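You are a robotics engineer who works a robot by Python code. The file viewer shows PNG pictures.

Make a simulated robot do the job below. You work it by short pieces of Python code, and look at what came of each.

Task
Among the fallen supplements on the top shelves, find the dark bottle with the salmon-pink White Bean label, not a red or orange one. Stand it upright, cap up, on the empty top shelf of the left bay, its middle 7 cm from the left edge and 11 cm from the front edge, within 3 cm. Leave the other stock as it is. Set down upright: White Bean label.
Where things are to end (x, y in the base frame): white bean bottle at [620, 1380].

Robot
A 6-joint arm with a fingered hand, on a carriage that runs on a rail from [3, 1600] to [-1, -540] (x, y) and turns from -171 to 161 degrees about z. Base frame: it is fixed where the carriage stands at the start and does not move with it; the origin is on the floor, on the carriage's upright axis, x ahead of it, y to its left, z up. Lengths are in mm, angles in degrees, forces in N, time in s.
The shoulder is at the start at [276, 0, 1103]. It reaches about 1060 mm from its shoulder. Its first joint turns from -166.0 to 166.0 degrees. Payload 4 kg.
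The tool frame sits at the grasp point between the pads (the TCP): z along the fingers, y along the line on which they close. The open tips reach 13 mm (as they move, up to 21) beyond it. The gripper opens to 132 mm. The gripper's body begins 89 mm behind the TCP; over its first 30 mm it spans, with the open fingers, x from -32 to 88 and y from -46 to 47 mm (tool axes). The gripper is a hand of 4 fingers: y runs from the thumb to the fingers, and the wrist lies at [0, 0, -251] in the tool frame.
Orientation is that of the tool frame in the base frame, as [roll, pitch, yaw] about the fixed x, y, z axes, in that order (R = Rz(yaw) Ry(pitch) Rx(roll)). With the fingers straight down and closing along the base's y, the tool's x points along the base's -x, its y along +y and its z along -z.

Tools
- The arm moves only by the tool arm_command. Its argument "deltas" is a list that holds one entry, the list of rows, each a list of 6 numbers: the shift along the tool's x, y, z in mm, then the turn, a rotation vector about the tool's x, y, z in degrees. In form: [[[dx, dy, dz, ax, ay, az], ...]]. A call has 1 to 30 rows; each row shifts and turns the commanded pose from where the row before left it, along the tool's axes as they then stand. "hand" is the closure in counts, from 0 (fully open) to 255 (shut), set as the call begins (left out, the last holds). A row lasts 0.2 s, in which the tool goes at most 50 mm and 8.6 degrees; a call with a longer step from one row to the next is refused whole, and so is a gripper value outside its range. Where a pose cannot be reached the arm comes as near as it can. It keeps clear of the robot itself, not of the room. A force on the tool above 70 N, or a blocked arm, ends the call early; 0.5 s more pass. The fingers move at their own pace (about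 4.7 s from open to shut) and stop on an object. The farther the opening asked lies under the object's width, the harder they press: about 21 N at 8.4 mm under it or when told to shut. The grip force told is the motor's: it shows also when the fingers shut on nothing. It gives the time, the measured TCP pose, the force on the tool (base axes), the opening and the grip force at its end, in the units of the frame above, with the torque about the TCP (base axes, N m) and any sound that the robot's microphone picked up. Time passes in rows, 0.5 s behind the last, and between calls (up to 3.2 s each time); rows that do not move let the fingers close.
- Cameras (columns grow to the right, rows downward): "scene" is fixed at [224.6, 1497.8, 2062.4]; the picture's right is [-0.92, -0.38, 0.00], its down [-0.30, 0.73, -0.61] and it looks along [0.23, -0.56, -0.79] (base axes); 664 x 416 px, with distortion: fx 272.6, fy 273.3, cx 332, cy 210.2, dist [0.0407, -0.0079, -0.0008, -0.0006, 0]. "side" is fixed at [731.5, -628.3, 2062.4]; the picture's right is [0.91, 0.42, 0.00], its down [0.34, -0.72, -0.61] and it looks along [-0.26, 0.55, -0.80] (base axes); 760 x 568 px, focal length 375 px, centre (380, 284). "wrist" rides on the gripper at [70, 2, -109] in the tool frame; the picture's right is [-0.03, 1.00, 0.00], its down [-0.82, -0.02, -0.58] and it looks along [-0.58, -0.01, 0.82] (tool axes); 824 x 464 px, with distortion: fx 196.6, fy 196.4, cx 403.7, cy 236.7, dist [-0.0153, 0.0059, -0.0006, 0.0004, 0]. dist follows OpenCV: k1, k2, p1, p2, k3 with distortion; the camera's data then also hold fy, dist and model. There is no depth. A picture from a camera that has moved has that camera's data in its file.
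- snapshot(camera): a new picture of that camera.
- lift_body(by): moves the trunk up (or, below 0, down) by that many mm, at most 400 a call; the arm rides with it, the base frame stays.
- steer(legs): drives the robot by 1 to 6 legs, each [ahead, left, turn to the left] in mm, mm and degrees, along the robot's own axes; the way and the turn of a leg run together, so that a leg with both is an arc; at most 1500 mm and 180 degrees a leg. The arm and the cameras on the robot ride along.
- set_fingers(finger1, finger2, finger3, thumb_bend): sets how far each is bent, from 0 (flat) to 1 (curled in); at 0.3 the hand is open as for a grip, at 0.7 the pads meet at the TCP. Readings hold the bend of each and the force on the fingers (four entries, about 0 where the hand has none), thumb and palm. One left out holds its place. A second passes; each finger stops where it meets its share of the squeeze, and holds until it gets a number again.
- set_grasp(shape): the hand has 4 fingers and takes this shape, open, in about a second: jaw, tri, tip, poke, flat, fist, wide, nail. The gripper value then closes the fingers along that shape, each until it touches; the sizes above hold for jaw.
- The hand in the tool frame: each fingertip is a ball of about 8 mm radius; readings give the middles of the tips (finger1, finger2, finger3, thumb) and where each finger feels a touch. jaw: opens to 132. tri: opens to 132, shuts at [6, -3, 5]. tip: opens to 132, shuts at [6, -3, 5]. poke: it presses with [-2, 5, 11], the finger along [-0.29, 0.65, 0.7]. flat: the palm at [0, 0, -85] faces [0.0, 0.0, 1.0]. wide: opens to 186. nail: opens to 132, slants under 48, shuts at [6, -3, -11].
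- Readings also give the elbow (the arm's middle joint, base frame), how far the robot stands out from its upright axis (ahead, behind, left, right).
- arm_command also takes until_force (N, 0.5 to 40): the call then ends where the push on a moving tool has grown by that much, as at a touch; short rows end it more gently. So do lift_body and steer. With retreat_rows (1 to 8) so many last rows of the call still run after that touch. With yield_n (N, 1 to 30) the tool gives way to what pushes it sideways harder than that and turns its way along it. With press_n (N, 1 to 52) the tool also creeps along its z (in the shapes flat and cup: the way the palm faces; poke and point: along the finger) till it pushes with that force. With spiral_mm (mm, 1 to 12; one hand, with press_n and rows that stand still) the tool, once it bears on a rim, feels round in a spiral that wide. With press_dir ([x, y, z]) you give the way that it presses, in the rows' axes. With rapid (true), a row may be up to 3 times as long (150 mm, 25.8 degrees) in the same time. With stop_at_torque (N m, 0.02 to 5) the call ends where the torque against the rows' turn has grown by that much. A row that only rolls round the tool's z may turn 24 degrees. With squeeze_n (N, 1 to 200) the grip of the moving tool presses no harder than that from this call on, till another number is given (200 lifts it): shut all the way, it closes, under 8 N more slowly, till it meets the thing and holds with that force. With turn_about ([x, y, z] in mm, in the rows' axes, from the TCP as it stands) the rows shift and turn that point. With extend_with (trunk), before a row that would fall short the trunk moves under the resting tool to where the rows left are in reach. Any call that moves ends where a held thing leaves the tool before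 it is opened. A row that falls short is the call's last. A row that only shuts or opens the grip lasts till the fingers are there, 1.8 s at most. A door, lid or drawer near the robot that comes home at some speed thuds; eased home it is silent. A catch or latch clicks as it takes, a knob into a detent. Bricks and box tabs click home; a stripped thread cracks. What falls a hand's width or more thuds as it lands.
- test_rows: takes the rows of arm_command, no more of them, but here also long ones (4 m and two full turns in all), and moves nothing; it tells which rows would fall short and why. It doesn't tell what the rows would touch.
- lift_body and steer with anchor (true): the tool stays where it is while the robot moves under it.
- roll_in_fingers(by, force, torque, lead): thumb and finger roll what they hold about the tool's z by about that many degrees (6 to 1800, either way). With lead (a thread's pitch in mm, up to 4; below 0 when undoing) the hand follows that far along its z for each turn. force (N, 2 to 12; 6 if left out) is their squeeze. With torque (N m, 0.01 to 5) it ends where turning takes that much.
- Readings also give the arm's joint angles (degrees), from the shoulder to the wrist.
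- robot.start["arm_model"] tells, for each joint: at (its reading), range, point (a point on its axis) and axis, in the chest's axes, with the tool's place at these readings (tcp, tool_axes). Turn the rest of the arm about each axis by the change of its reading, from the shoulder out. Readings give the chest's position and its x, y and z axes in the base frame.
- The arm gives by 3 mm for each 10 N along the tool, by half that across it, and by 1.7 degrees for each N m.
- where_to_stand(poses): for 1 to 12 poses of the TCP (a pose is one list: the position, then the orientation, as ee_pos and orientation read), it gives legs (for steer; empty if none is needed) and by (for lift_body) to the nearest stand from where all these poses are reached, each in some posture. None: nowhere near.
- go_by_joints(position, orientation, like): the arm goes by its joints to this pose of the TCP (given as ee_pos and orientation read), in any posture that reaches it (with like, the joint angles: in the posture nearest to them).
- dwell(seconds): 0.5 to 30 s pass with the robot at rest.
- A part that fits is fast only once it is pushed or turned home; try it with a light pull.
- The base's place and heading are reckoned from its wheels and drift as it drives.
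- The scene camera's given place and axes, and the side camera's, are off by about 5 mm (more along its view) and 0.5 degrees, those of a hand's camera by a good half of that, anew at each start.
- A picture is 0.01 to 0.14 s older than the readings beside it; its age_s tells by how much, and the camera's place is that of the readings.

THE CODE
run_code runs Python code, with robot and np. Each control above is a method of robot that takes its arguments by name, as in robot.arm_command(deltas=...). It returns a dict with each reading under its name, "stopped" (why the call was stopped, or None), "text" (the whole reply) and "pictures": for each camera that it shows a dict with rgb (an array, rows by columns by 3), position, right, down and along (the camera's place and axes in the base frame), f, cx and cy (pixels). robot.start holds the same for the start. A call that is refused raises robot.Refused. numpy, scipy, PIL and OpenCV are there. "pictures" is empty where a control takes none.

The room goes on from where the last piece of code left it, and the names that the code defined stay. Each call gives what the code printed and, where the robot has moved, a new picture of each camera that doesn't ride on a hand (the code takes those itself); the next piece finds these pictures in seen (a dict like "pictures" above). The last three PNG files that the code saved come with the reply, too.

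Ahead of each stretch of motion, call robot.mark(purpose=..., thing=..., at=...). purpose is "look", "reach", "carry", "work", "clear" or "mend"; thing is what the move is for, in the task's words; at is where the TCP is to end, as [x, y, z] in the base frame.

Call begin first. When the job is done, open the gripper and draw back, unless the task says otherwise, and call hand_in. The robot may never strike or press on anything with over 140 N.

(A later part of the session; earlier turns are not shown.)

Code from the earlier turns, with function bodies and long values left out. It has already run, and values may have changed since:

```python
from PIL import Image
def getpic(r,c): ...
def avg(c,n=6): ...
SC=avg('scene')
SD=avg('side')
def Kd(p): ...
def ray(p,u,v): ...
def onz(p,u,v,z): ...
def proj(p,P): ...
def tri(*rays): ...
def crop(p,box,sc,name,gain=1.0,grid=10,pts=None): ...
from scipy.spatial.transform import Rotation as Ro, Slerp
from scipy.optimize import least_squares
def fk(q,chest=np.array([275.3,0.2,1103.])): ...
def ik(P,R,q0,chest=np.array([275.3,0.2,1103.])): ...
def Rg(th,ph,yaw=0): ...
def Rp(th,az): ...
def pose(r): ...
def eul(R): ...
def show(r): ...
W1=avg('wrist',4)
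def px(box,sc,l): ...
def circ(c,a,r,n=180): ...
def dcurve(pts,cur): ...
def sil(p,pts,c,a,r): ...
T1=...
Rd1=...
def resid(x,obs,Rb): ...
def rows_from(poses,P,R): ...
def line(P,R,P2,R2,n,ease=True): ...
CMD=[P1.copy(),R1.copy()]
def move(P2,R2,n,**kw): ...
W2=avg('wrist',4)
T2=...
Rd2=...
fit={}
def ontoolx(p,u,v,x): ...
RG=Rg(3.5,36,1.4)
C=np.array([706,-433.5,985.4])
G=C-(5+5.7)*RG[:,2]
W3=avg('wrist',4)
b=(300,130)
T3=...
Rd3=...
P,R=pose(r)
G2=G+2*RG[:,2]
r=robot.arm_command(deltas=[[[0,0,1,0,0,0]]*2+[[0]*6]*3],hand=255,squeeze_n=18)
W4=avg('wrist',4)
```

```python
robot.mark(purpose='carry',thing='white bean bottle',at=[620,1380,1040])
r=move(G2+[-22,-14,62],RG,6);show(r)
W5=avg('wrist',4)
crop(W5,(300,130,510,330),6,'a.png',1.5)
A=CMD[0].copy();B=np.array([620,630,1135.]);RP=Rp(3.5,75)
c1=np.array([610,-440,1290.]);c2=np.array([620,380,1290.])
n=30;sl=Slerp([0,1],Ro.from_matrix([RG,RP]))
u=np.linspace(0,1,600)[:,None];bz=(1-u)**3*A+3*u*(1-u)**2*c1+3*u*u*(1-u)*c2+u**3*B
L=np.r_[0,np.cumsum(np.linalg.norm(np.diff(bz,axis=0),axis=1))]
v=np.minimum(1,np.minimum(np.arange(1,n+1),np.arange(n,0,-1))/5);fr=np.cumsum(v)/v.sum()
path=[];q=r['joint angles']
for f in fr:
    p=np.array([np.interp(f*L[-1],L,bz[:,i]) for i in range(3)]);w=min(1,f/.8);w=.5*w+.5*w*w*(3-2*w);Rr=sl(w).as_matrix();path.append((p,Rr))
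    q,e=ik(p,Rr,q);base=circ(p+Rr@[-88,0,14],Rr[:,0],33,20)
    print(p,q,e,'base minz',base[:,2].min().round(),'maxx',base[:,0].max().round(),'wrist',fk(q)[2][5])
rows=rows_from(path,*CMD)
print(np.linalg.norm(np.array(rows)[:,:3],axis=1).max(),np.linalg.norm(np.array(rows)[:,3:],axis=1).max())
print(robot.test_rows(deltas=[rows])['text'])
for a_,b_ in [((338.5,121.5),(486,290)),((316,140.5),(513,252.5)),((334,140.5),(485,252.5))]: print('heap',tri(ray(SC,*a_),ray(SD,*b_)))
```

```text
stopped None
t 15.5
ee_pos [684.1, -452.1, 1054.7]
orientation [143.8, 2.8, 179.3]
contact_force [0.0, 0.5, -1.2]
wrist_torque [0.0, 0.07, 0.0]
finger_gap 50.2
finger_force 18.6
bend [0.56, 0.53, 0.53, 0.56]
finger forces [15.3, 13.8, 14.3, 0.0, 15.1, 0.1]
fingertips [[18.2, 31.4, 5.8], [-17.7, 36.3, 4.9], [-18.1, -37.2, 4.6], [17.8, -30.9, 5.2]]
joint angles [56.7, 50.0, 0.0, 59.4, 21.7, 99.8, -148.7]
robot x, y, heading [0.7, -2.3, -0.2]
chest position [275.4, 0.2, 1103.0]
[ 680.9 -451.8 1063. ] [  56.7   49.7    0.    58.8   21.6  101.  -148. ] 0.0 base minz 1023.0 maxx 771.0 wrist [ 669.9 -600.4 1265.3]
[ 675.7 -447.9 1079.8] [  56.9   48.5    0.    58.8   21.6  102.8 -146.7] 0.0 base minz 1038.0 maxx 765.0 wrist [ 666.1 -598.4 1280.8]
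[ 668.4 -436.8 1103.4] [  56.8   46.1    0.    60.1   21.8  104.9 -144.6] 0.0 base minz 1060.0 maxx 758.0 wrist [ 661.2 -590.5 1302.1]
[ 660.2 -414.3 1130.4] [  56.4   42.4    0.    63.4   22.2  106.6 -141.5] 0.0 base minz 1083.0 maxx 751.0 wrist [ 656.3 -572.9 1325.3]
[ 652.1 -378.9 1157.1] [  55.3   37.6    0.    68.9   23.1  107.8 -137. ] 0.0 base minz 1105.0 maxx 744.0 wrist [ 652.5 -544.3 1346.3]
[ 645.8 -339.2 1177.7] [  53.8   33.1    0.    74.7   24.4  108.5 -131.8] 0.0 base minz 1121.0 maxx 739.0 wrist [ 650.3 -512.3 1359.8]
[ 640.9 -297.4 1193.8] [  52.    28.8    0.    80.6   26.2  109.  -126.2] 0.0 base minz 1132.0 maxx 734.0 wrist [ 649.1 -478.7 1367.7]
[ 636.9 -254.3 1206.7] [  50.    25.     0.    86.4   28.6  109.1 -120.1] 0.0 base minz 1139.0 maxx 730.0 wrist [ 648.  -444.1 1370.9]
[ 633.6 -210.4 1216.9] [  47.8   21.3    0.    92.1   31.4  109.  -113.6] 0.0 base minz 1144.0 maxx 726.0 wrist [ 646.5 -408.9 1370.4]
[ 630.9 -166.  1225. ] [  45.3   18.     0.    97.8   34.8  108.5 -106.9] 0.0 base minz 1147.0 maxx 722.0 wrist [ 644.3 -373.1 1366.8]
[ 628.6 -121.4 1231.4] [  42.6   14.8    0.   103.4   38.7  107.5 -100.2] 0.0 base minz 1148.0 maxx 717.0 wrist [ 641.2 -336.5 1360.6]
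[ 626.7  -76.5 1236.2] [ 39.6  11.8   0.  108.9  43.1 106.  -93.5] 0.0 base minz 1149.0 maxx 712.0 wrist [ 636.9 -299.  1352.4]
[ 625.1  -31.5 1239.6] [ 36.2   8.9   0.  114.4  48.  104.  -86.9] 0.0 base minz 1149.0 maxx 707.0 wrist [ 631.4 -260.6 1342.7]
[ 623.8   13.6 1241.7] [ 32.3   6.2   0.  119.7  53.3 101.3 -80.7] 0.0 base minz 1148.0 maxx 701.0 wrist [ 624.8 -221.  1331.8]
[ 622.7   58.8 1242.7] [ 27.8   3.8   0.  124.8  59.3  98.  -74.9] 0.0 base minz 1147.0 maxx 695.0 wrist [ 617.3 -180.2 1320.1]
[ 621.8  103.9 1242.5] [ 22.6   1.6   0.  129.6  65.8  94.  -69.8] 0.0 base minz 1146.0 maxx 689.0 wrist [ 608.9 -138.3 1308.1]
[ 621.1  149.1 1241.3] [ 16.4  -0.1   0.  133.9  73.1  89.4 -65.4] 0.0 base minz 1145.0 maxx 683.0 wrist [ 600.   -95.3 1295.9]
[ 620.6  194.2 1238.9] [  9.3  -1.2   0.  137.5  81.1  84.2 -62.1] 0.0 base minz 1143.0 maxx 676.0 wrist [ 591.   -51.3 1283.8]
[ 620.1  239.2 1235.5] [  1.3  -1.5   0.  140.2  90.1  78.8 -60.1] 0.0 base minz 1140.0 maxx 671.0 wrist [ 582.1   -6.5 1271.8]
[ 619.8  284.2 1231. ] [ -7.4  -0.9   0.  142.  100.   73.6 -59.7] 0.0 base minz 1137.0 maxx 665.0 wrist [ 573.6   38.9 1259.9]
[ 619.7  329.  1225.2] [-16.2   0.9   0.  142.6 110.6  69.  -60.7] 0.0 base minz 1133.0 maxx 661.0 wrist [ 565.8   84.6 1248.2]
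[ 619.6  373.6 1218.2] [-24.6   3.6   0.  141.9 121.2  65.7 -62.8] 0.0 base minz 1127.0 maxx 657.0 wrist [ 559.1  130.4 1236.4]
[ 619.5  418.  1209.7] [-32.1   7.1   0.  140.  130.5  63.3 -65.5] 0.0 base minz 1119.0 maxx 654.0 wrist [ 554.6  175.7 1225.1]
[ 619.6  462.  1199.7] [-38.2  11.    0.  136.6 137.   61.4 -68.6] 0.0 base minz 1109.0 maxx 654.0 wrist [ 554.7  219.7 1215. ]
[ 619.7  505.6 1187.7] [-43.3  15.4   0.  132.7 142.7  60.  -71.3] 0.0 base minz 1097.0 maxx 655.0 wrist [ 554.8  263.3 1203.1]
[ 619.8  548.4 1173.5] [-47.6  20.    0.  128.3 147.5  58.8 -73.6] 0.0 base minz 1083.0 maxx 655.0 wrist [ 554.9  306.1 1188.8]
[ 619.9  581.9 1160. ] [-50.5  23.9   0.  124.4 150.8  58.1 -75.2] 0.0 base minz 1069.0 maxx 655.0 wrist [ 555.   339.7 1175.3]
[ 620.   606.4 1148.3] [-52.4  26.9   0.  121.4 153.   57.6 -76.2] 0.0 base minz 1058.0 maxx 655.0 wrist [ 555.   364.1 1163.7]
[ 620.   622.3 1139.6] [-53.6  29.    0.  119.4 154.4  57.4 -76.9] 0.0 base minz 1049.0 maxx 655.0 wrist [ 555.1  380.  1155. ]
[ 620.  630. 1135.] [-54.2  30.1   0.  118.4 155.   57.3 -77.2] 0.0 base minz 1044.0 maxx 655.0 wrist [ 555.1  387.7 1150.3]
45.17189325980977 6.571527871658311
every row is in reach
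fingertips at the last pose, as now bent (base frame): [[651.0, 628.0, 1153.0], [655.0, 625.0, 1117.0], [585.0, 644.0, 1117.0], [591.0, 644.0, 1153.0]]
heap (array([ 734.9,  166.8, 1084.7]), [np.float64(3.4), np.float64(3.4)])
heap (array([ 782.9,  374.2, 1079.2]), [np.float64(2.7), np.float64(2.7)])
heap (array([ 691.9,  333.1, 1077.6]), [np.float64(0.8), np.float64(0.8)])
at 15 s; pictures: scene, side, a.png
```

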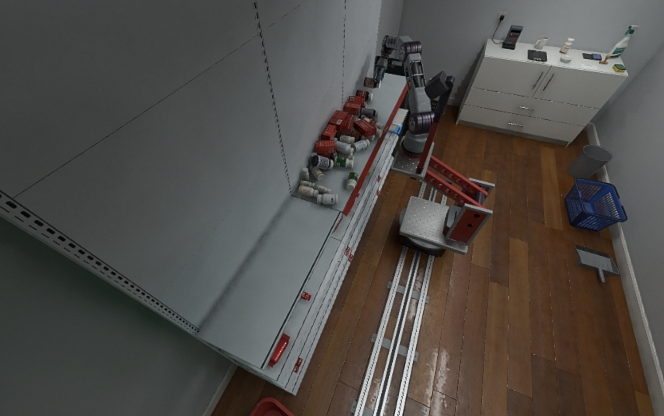

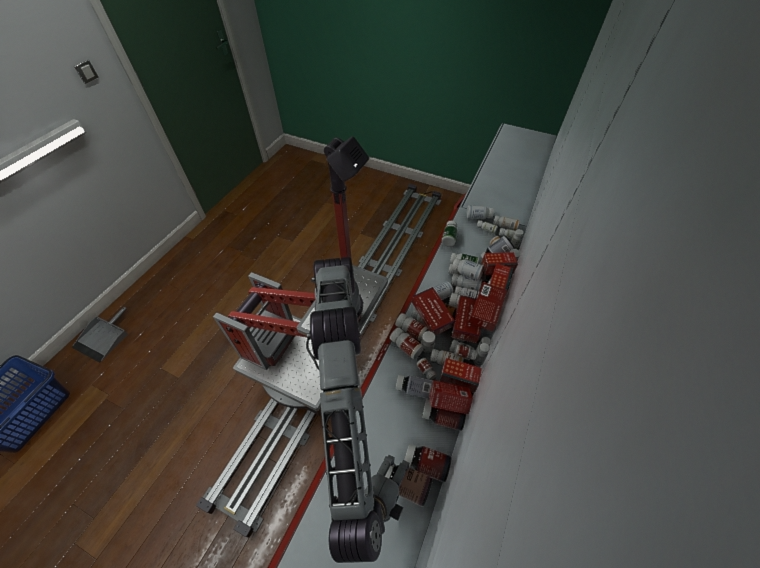

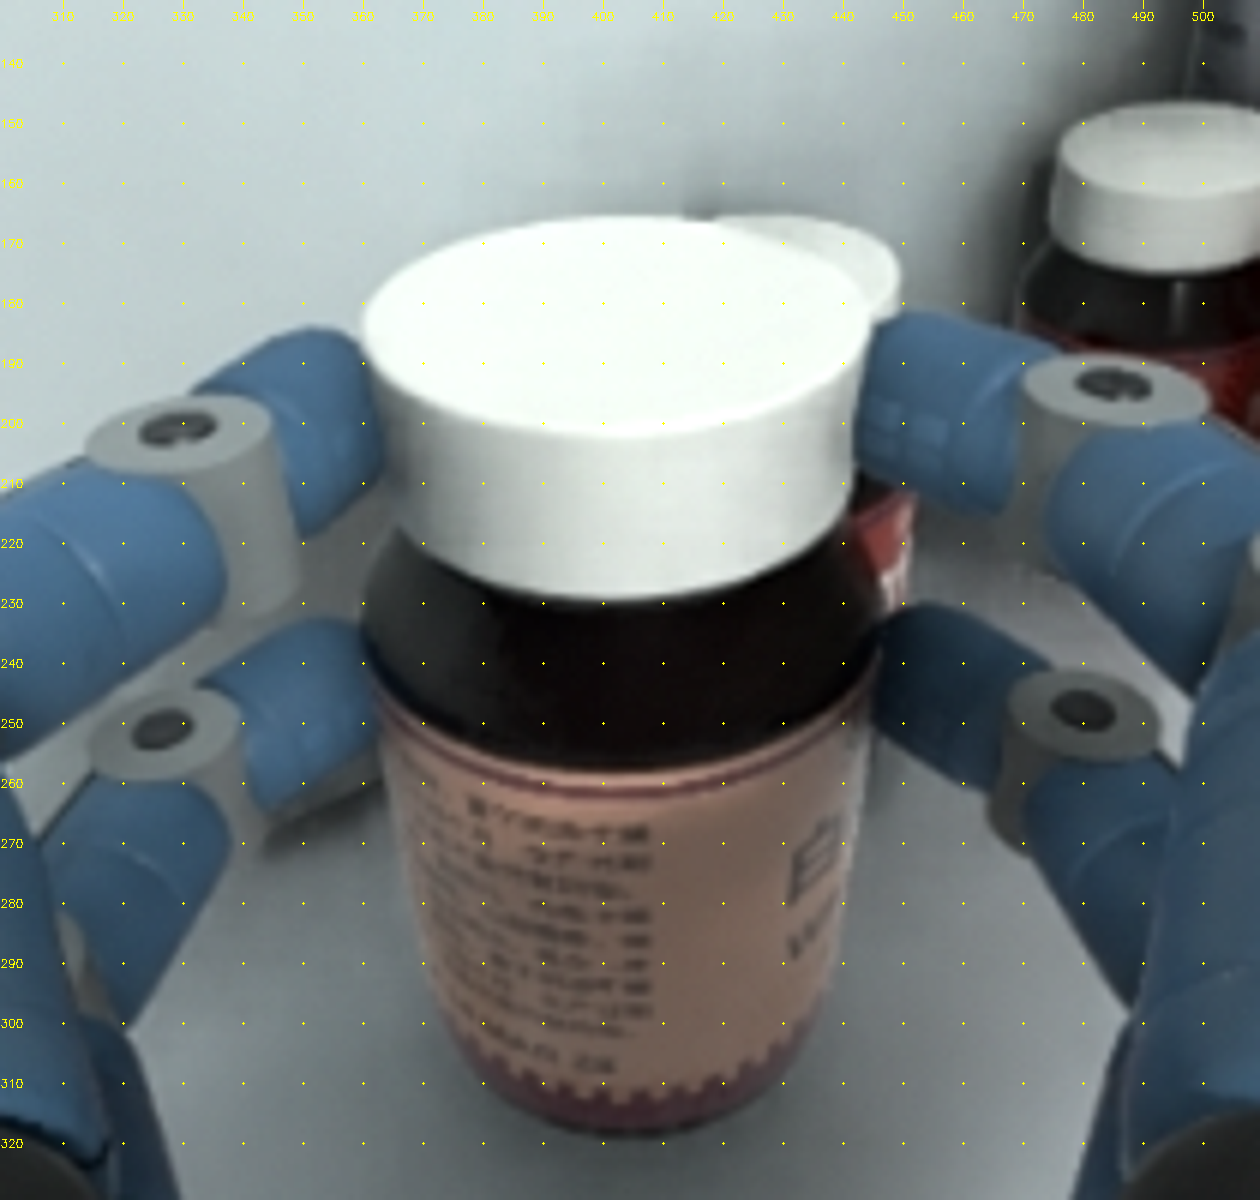

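```python
path=[(p+np.array([0,0,15*f]),Rr) for (p,Rr),f in zip(path,fr)]
robot.mark(purpose='carry',thing='white bean bottle',at=[618,1372,1040])
r=robot.arm_command(deltas=[rows_from(path,*CMD)]);CMD[:]=list(path[-1]);show(r)
if r['stopped'] is None and r['finger_gap']>45 and np.linalg.norm(np.array(r['ee_pos'])-CMD[0])<10:
    rb=r
    r=robot.steer(legs=[[0,1372-r['ee_pos'][1],0]]);print(r['text'])
W6=avg('wrist',4);SC6=avg('scene',4);SD6=avg('side',4)
Image.fromarray(W6['rgb']).save('a.png')
crop(W6,(300,130,510,330),6,'b.png',1.3)
crop(SC6,(170,230,380,416),5,'c.png',1.5)
```

```text
stopped None
t 21.9
ee_pos [620.1, 629.9, 1149.8]
orientation [178.8, -86.6, 76.1]
contact_force [0.3, -0.6, -1.5]
wrist_torque [-0.01, 0.0, -0.01]
finger_gap 50.2
finger_force 17.7
bend [0.56, 0.53, 0.53, 0.56]
finger forces [15.4, 14.5, 14.3, 0.0, 14.9, 0.0]
fingertips [[18.2, 31.4, 5.8], [-17.7, 36.3, 4.9], [-18.1, -37.2, 4.6], [17.8, -30.9, 5.2]]
joint angles [-54.2, 28.5, 0.0, 118.1, 154.5, 55.7, -76.3]
robot x, y, heading [0.7, -2.3, -0.2]
chest position [275.4, 0.2, 1103.0]
t: 25.9
ee_pos: [621.0, 1371.1, 1149.2]
orientation: [178.9, -86.6, 76.1]
contact_force: [0.2, -0.5, -1.7]
wrist_torque: [-0.04, -0.01, 0.01]
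finger_gap: 50.2
finger_force: 17.8
shape: jaw
bend: [0.56, 0.53, 0.53, 0.56]
finger forces: [15.3, 14.3, 14.4, 0.0, 14.9, 0.0]
fingertips: [[18.2, 31.4, 5.8], [-17.7, 36.3, 4.9], [-18.1, -37.2, 4.6], [17.8, -30.9, 5.2]]
touch: [[19.2, 26.4, 5.8], [-17.6, 32.4, 5.6], [-18.3, -32.1, 5.8], [18.2, -25.3, 6.1]]
joint angles: [-54.2, 28.5, 0.0, 118.1, 154.5, 55.7, -76.3]
elbow: [415.5, 933.1, 1456.1]
trunk travel left (down, up): [-418.0, 210.0]
robot x, y, heading: [4.2, 740.7, 0.3]
stands out: [675.0, 300.0, 1087.0, 1513.0]
chest position: [277.9, 742.5, 1101.9]
chest axes: [[1.0, -0.0001, 0.0], [0.0001, 1.0, 0.0], [0.0, 0.0, 1.0]]
at 26 s; pictures: scene, side, a.png, b.png, c.png
```

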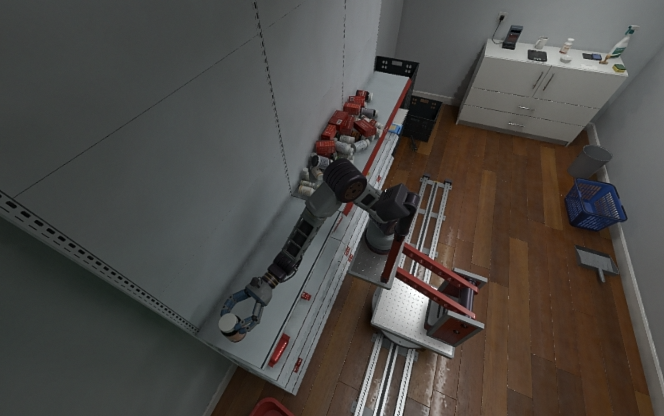

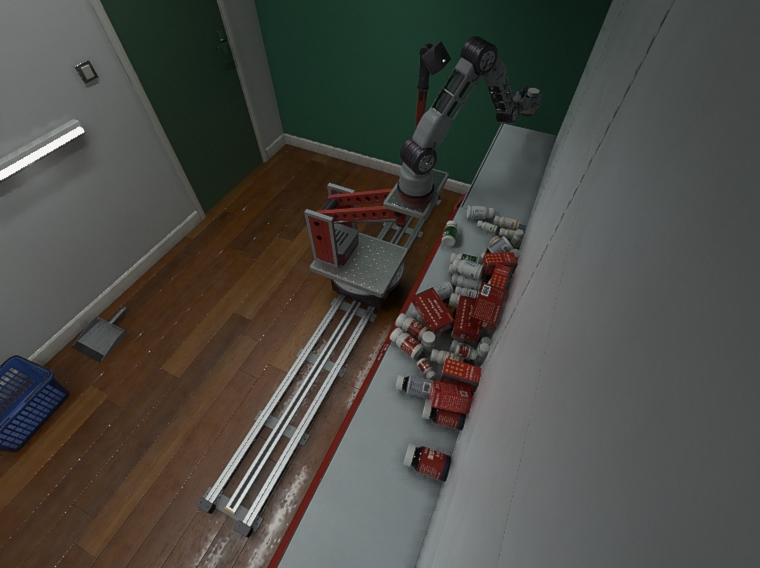

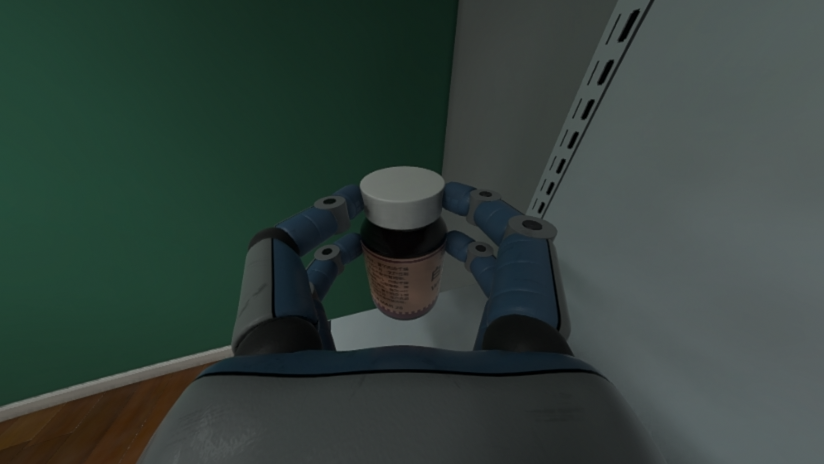

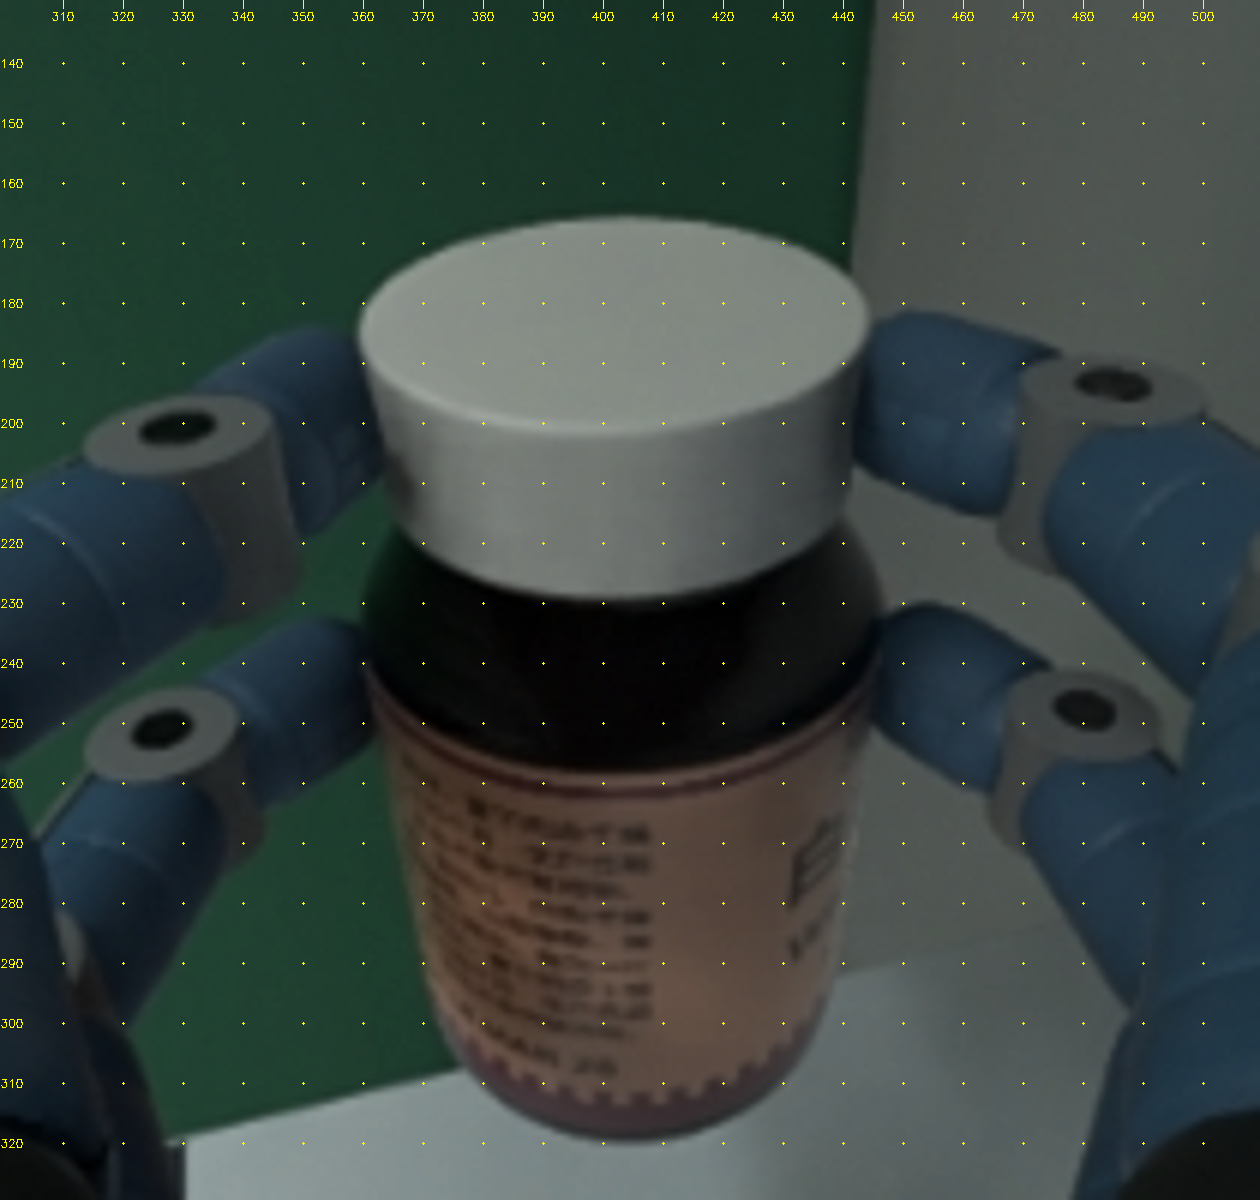

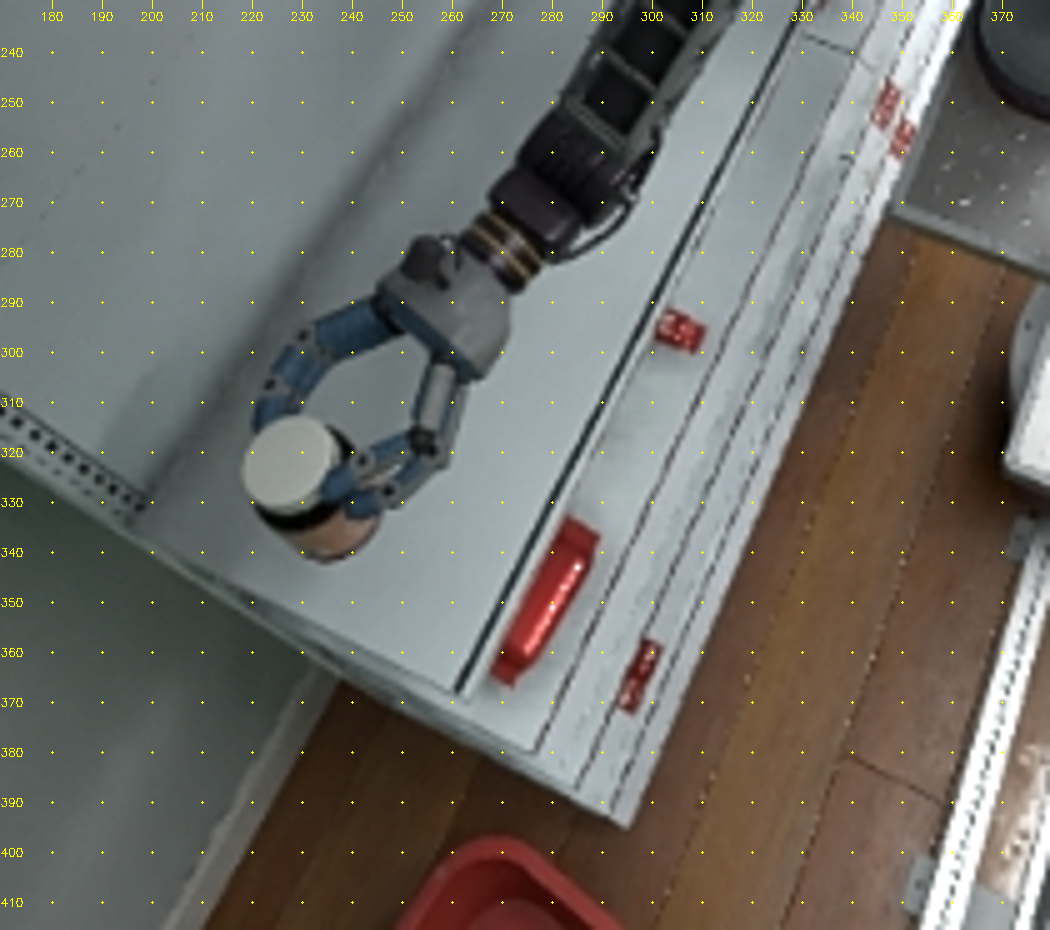

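```python
P,R=pose(r)
cap=P+R@[28,0,7];print('cap by readings',cap)
print('cap scene',onz(SC6,227.8,322.5,cap[2]))
for z in (945,953):
    print(z,'scene corners',onz(SC6,261,368,z),onz(SC6,263,369.5,z),onz(SC6,198,333,z))
    print(z,'wrist',[onz(W6,*uv,z) for uv in [(330.5,319),(327,319.6),(375,307.7),(440,291.3),(452,288.5)]])
print('tilt',R@RG.T@np.array([-np.cos(.0244),-np.sin(.0244),0])*57.3)
```

```text
cap by readings [ 623.2 1379.5 1176.7]
cap scene [ 615.6 1393.3 1176.7]
945 scene corners [ 516.7 1449.4  945. ] [ 507.7 1450.7  945. ] [ 799.2 1439.1  945. ]
945 wrist [array([ 523.4, 1451.3,  945. ]), array([ 518.2, 1451.7,  945. ]), array([ 591.4, 1451.9,  945. ]), array([ 701.7, 1452.4,  945. ]), array([ 723.5, 1452.1,  945. ])]
953 scene corners [ 514.6 1449.8  953. ] [ 505.7 1451.1  953. ] [ 795.1 1439.5  953. ]
953 wrist [array([ 525.5, 1446.2,  953. ]), array([ 520.5, 1446.6,  953. ]), array([ 591.6, 1446.8,  953. ]), array([ 698.7, 1447.3,  953. ]), array([ 719.9, 1446.9,  953. ])]
tilt [-0.1 -0.1 57.3]
at 26 s; pictures: none, as the robot has not moved
```

```python
CMD[:]=[P.copy(),RP]
T=np.array([P[0]+4,P[1]-9,1039.])
robot.mark(purpose='carry',thing='white bean bottle',at=T.tolist())
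r=move(T+[0,0,12],RP,7);show(r)
r=robot.arm_command(deltas=[rows_from(line(CMD[0],RP,T+[0,0,-12],RP,12,False),*CMD)],until_force=2.5);print(r['text'])
W7=avg('wrist',4)
crop(W7,(270,150,540,370),4,'a.png',1.5,20)
```

```text
stopped None
t 27.8
ee_pos [625.6, 1364.5, 1050.0]
orientation [178.8, -86.6, 76.2]
contact_force [0.2, -0.2, -1.4]
wrist_torque [0.0, 0.02, 0.03]
finger_gap 50.2
finger_force 17.5
bend [0.56, 0.53, 0.53, 0.56]
finger forces [15.4, 14.4, 14.4, 0.0, 14.8, 0.0]
fingertips [[18.2, 31.4, 5.8], [-17.7, 36.3, 4.9], [-18.1, -37.2, 4.6], [17.8, -30.9, 5.2]]
joint angles [-53.2, 39.7, 0.0, 119.5, 156.2, 67.4, -81.8]
robot x, y, heading [4.2, 741.0, 0.3]
chest position [278.0, 742.9, 1101.9]
t: 29.8
ee_pos: [625.3, 1364.3, 1039.7]
orientation: [178.1, -86.7, 77.1]
contact_force: [-0.8, 0.1, 0.7]
wrist_torque: [-0.02, -0.03, 0.01]
finger_gap: 50.2
finger_force: 17.4
shape: jaw
bend: [0.56, 0.53, 0.53, 0.56]
finger forces: [15.2, 14.7, 14.4, 0.0, 15.0, 0.0]
fingertips: [[18.2, 31.4, 5.8], [-17.7, 36.3, 4.9], [-18.1, -37.2, 4.6], [17.8, -30.9, 5.2]]
touch: [[18.6, 25.6, 6.3], [-17.7, 32.0, 7.0], [-17.6, -32.1, 5.7], [19.1, -26.4, 6.5]]
joint angles: [-53.2, 41.2, 0.0, 119.2, 156.4, 68.5, -82.4]
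elbow: [461.0, 988.1, 1396.1]
joints allow a turn about the tool's z of: [250.0, -90.0]
trunk travel left (down, up): [-418.0, 210.0]
robot x, y, heading: [4.2, 741.0, 0.3]
stands out: [679.0, 300.0, 1087.0, 1513.0]
chest position: [277.9, 742.8, 1101.9]
chest axes: [[1.0, 0.0, 0.0], [0.0, 1.0, 0.0], [0.0, 0.0, 1.0]]
stopped in row 8: the force on the tool changed by as much as was asked; the commanded pose now lies on the row's line, as far along as the tool got
at 30 s; pictures: scene, side, a.png
```

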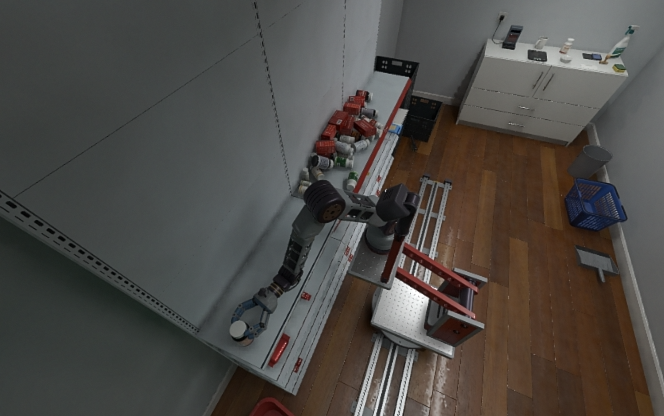

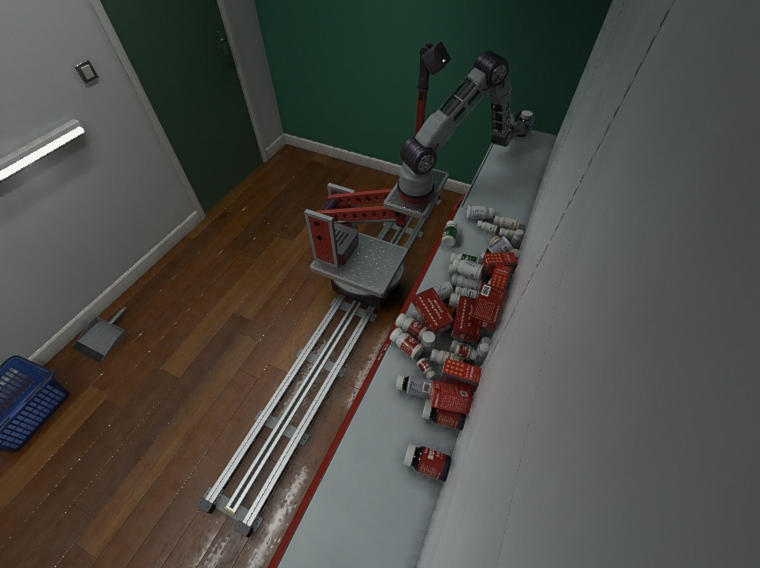

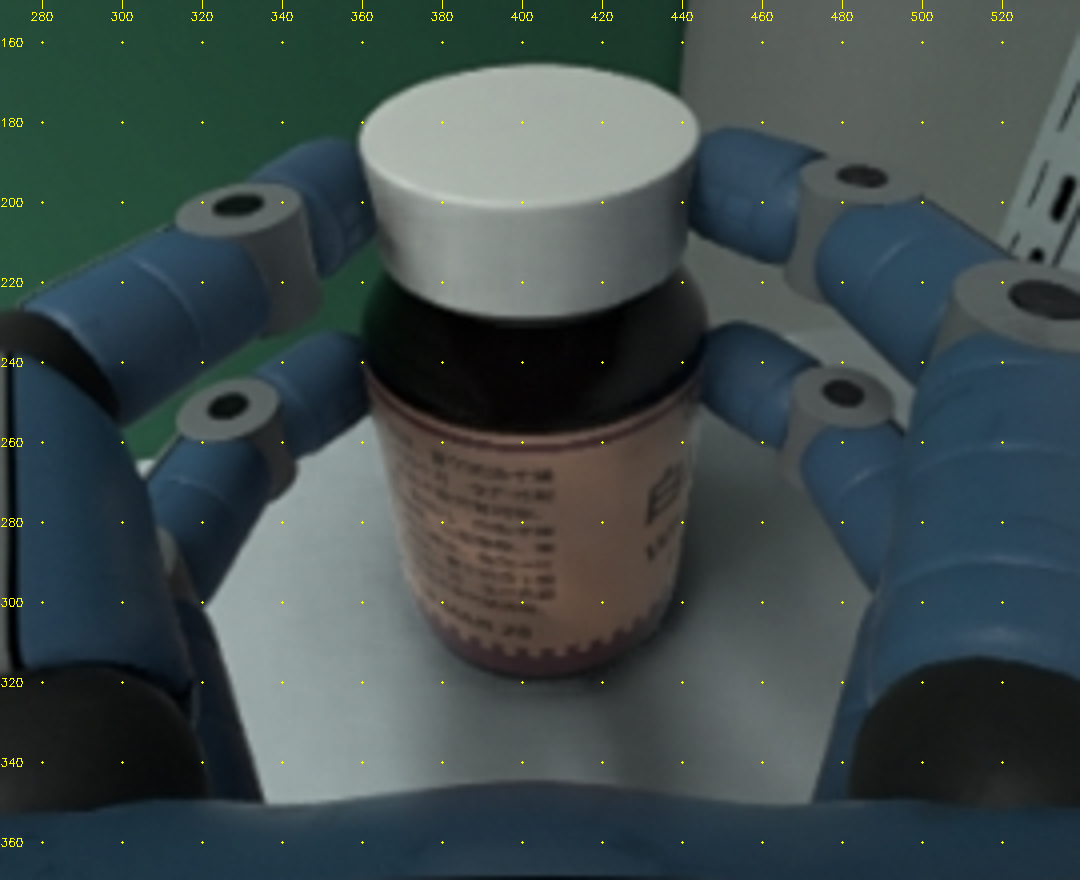

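```python
P,R=pose(r);E=P-115*RP[:,2]+[0,0,95]
pth=[]
for t in np.arange(1,10)/9:
    w=t*t*(3-2*t);pth.append((P-115*RP[:,2]*w+np.array([0,0,95])*w**1.6,RP))
rows=[[0]*6]*6+rows_from(pth,P,RP)
tr=robot.test_rows(deltas=[rows])['text'];print(tr)
assert 'every row is in reach' in tr
robot.mark(purpose='clear',thing='white bean bottle',at=E.tolist())
r=robot.arm_command(deltas=[rows],hand=0);show(r)
W8=avg('wrist',4);SC8=avg('scene',4);SD8=avg('side',4)
crop(W8,(270,150,540,370),4,'a.png',1.5,20)
crop(SC8,(180,280,310,400),8,'b.png',1.5)
bx=(slice(195,520),slice(380,540))
im=np.hstack([SD['rgb'][bx],SD8['rgb'][bx]]);im=np.clip(im*1.7,0,255).astype(np.uint8)
Image.fromarray(im).resize((im.shape[1]*3,im.shape[0]*3),Image.BICUBIC).save('c.png')
```

```text
every row is in reach
fingertips at the last pose, as now bent (base frame): [[628.0, 1250.0, 1159.0], [632.0, 1247.0, 1123.0], [561.0, 1266.0, 1123.0], [568.0, 1266.0, 1159.0]]
stopped None
t 35.1
ee_pos [596.7, 1252.1, 1140.3]
orientation [179.0, -86.6, 76.1]
contact_force [-1.0, -0.4, -0.9]
wrist_torque [0.01, 0.02, -0.02]
finger_gap 131.7
finger_force 0.0
bend [0.3, 0.3, 0.3, 0.3]
finger forces [0.1, 0.0, 0.0, 0.0, 0.1, 0.0]
fingertips [[17.7, 73.7, 5.5], [-17.7, 74.2, 5.2], [-17.7, -74.0, 4.4], [17.9, -74.1, 5.0]]
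joint angles [-46.4, 20.3, 0.0, 136.8, 148.6, 66.7, -78.4]
robot x, y, heading [4.1, 741.1, 0.3]
chest position [277.9, 742.9, 1101.9]
at 35 s; pictures: scene, side, a.png, b.png, c.png
```

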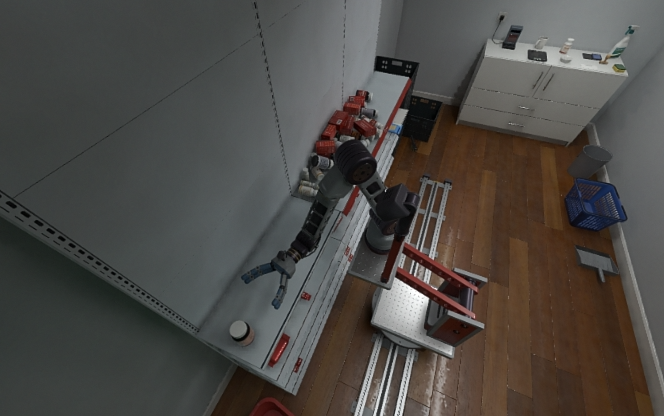

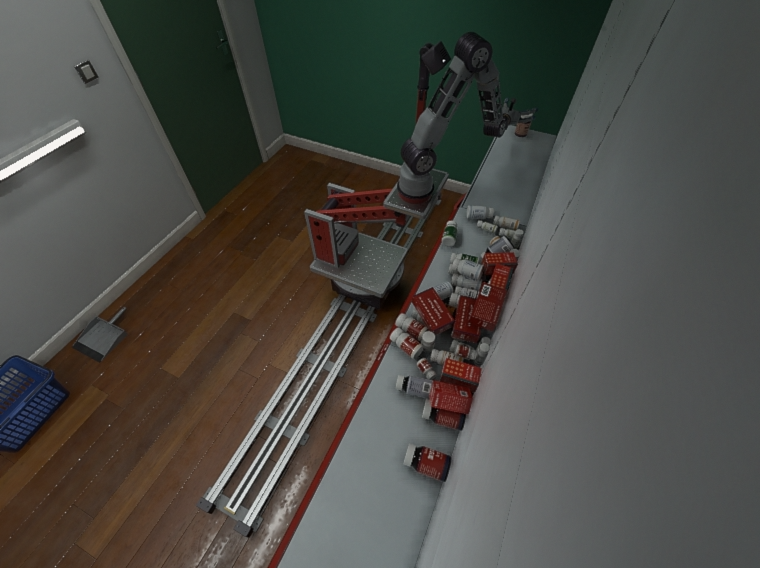

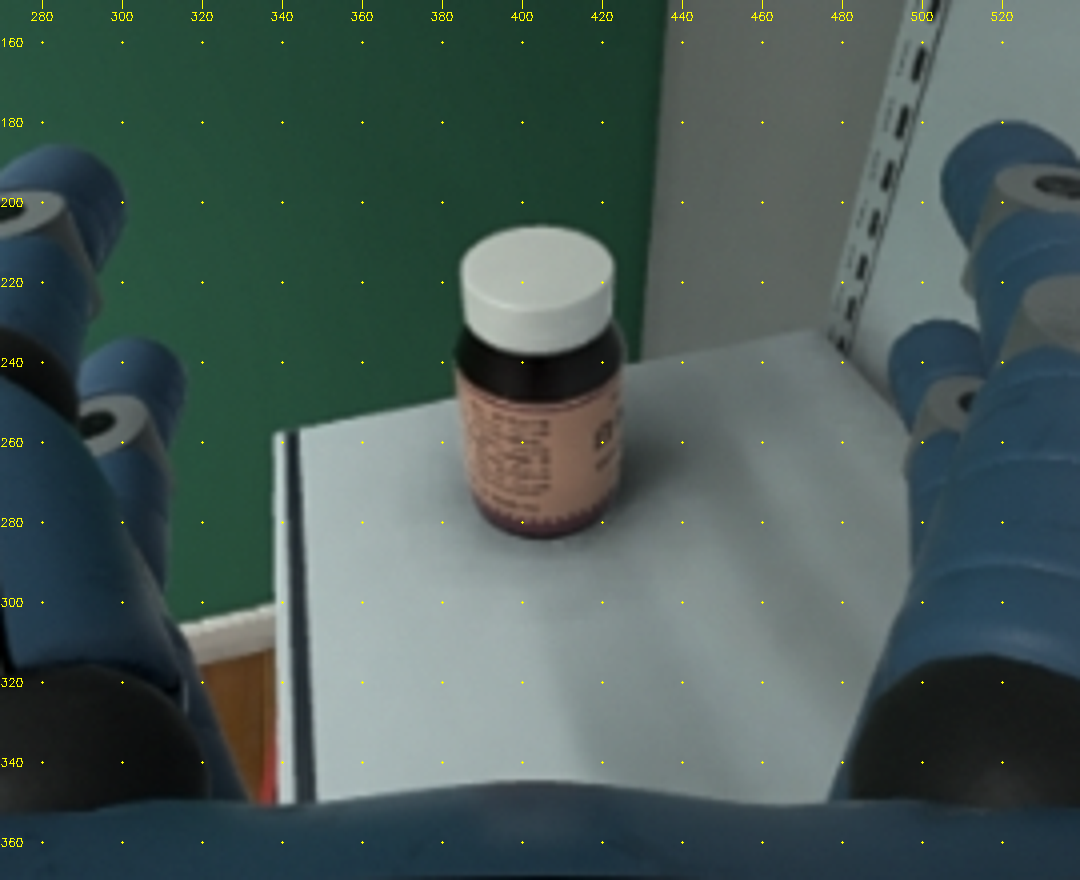

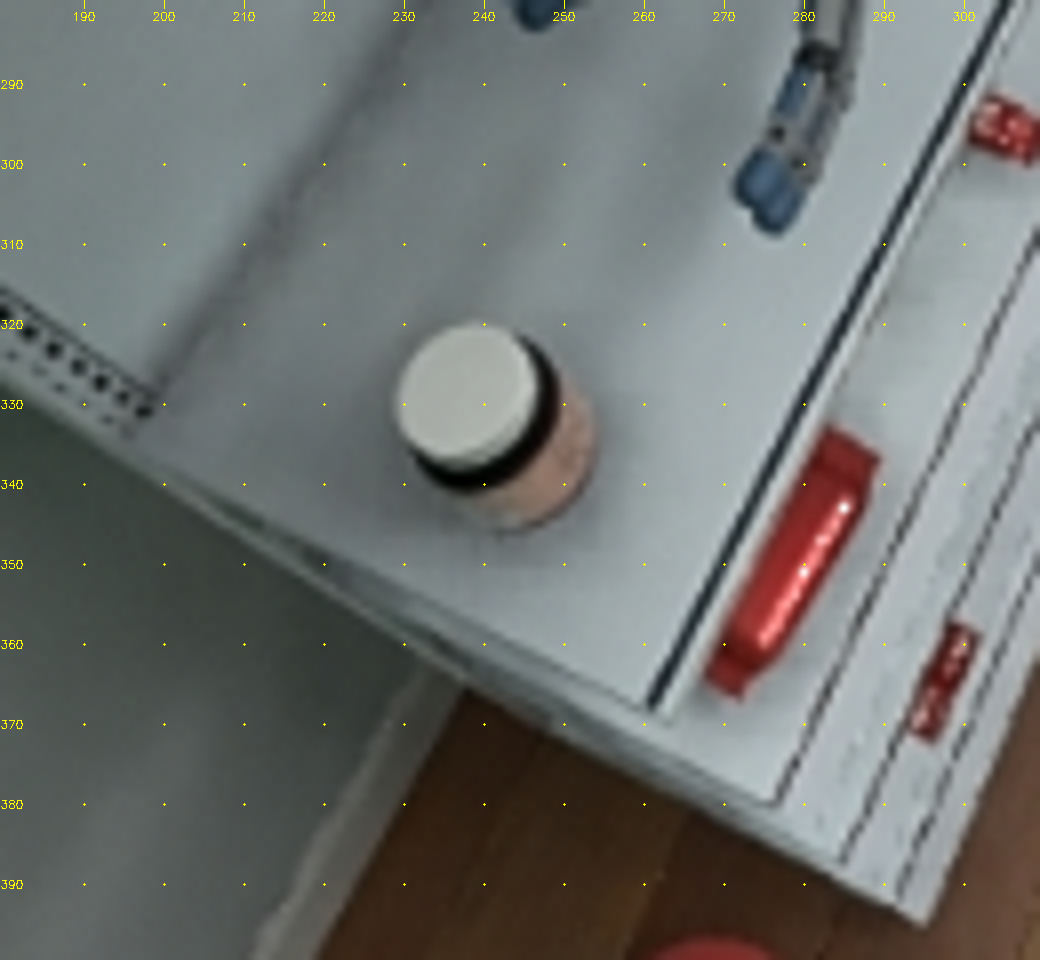

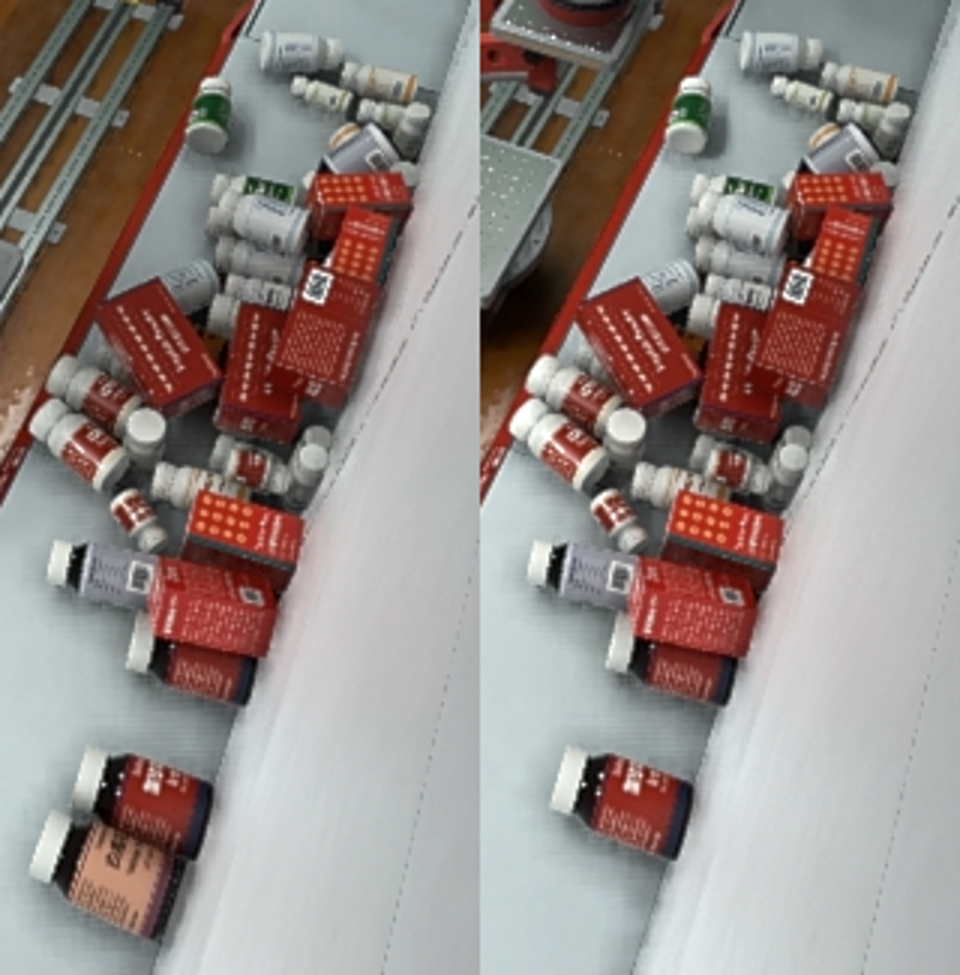

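```python
print('wrist cap',onz(W8,403.7,215.7,1067),'edges',[onz(W8,*uv,953) for uv in [(338,257.7),(338.5,300),(382,249.3),(430,239.8)]])
print('scene cap',onz(SC8,237.5,328.5,1067),'edges',[onz(SC8,*uv,953) for uv in [(263,369.5),(238,356.3)]])
```

```text
wrist cap [ 627.7 1378.  1067. ] edges [array([ 511.9, 1444.7,  953. ]), array([ 511.9, 1348. ,  953. ]), array([ 597.6, 1444.2,  953. ]), array([ 699.8, 1444.5,  953. ])]
scene cap [ 621.6 1384.4 1067. ] edges [array([ 505.7, 1451.1,  953. ]), array([ 610.6, 1449.3,  953. ])]
at 35 s; pictures: none, as the robot has not moved
```

Request:
hand_in()

```text
Handed in.
```

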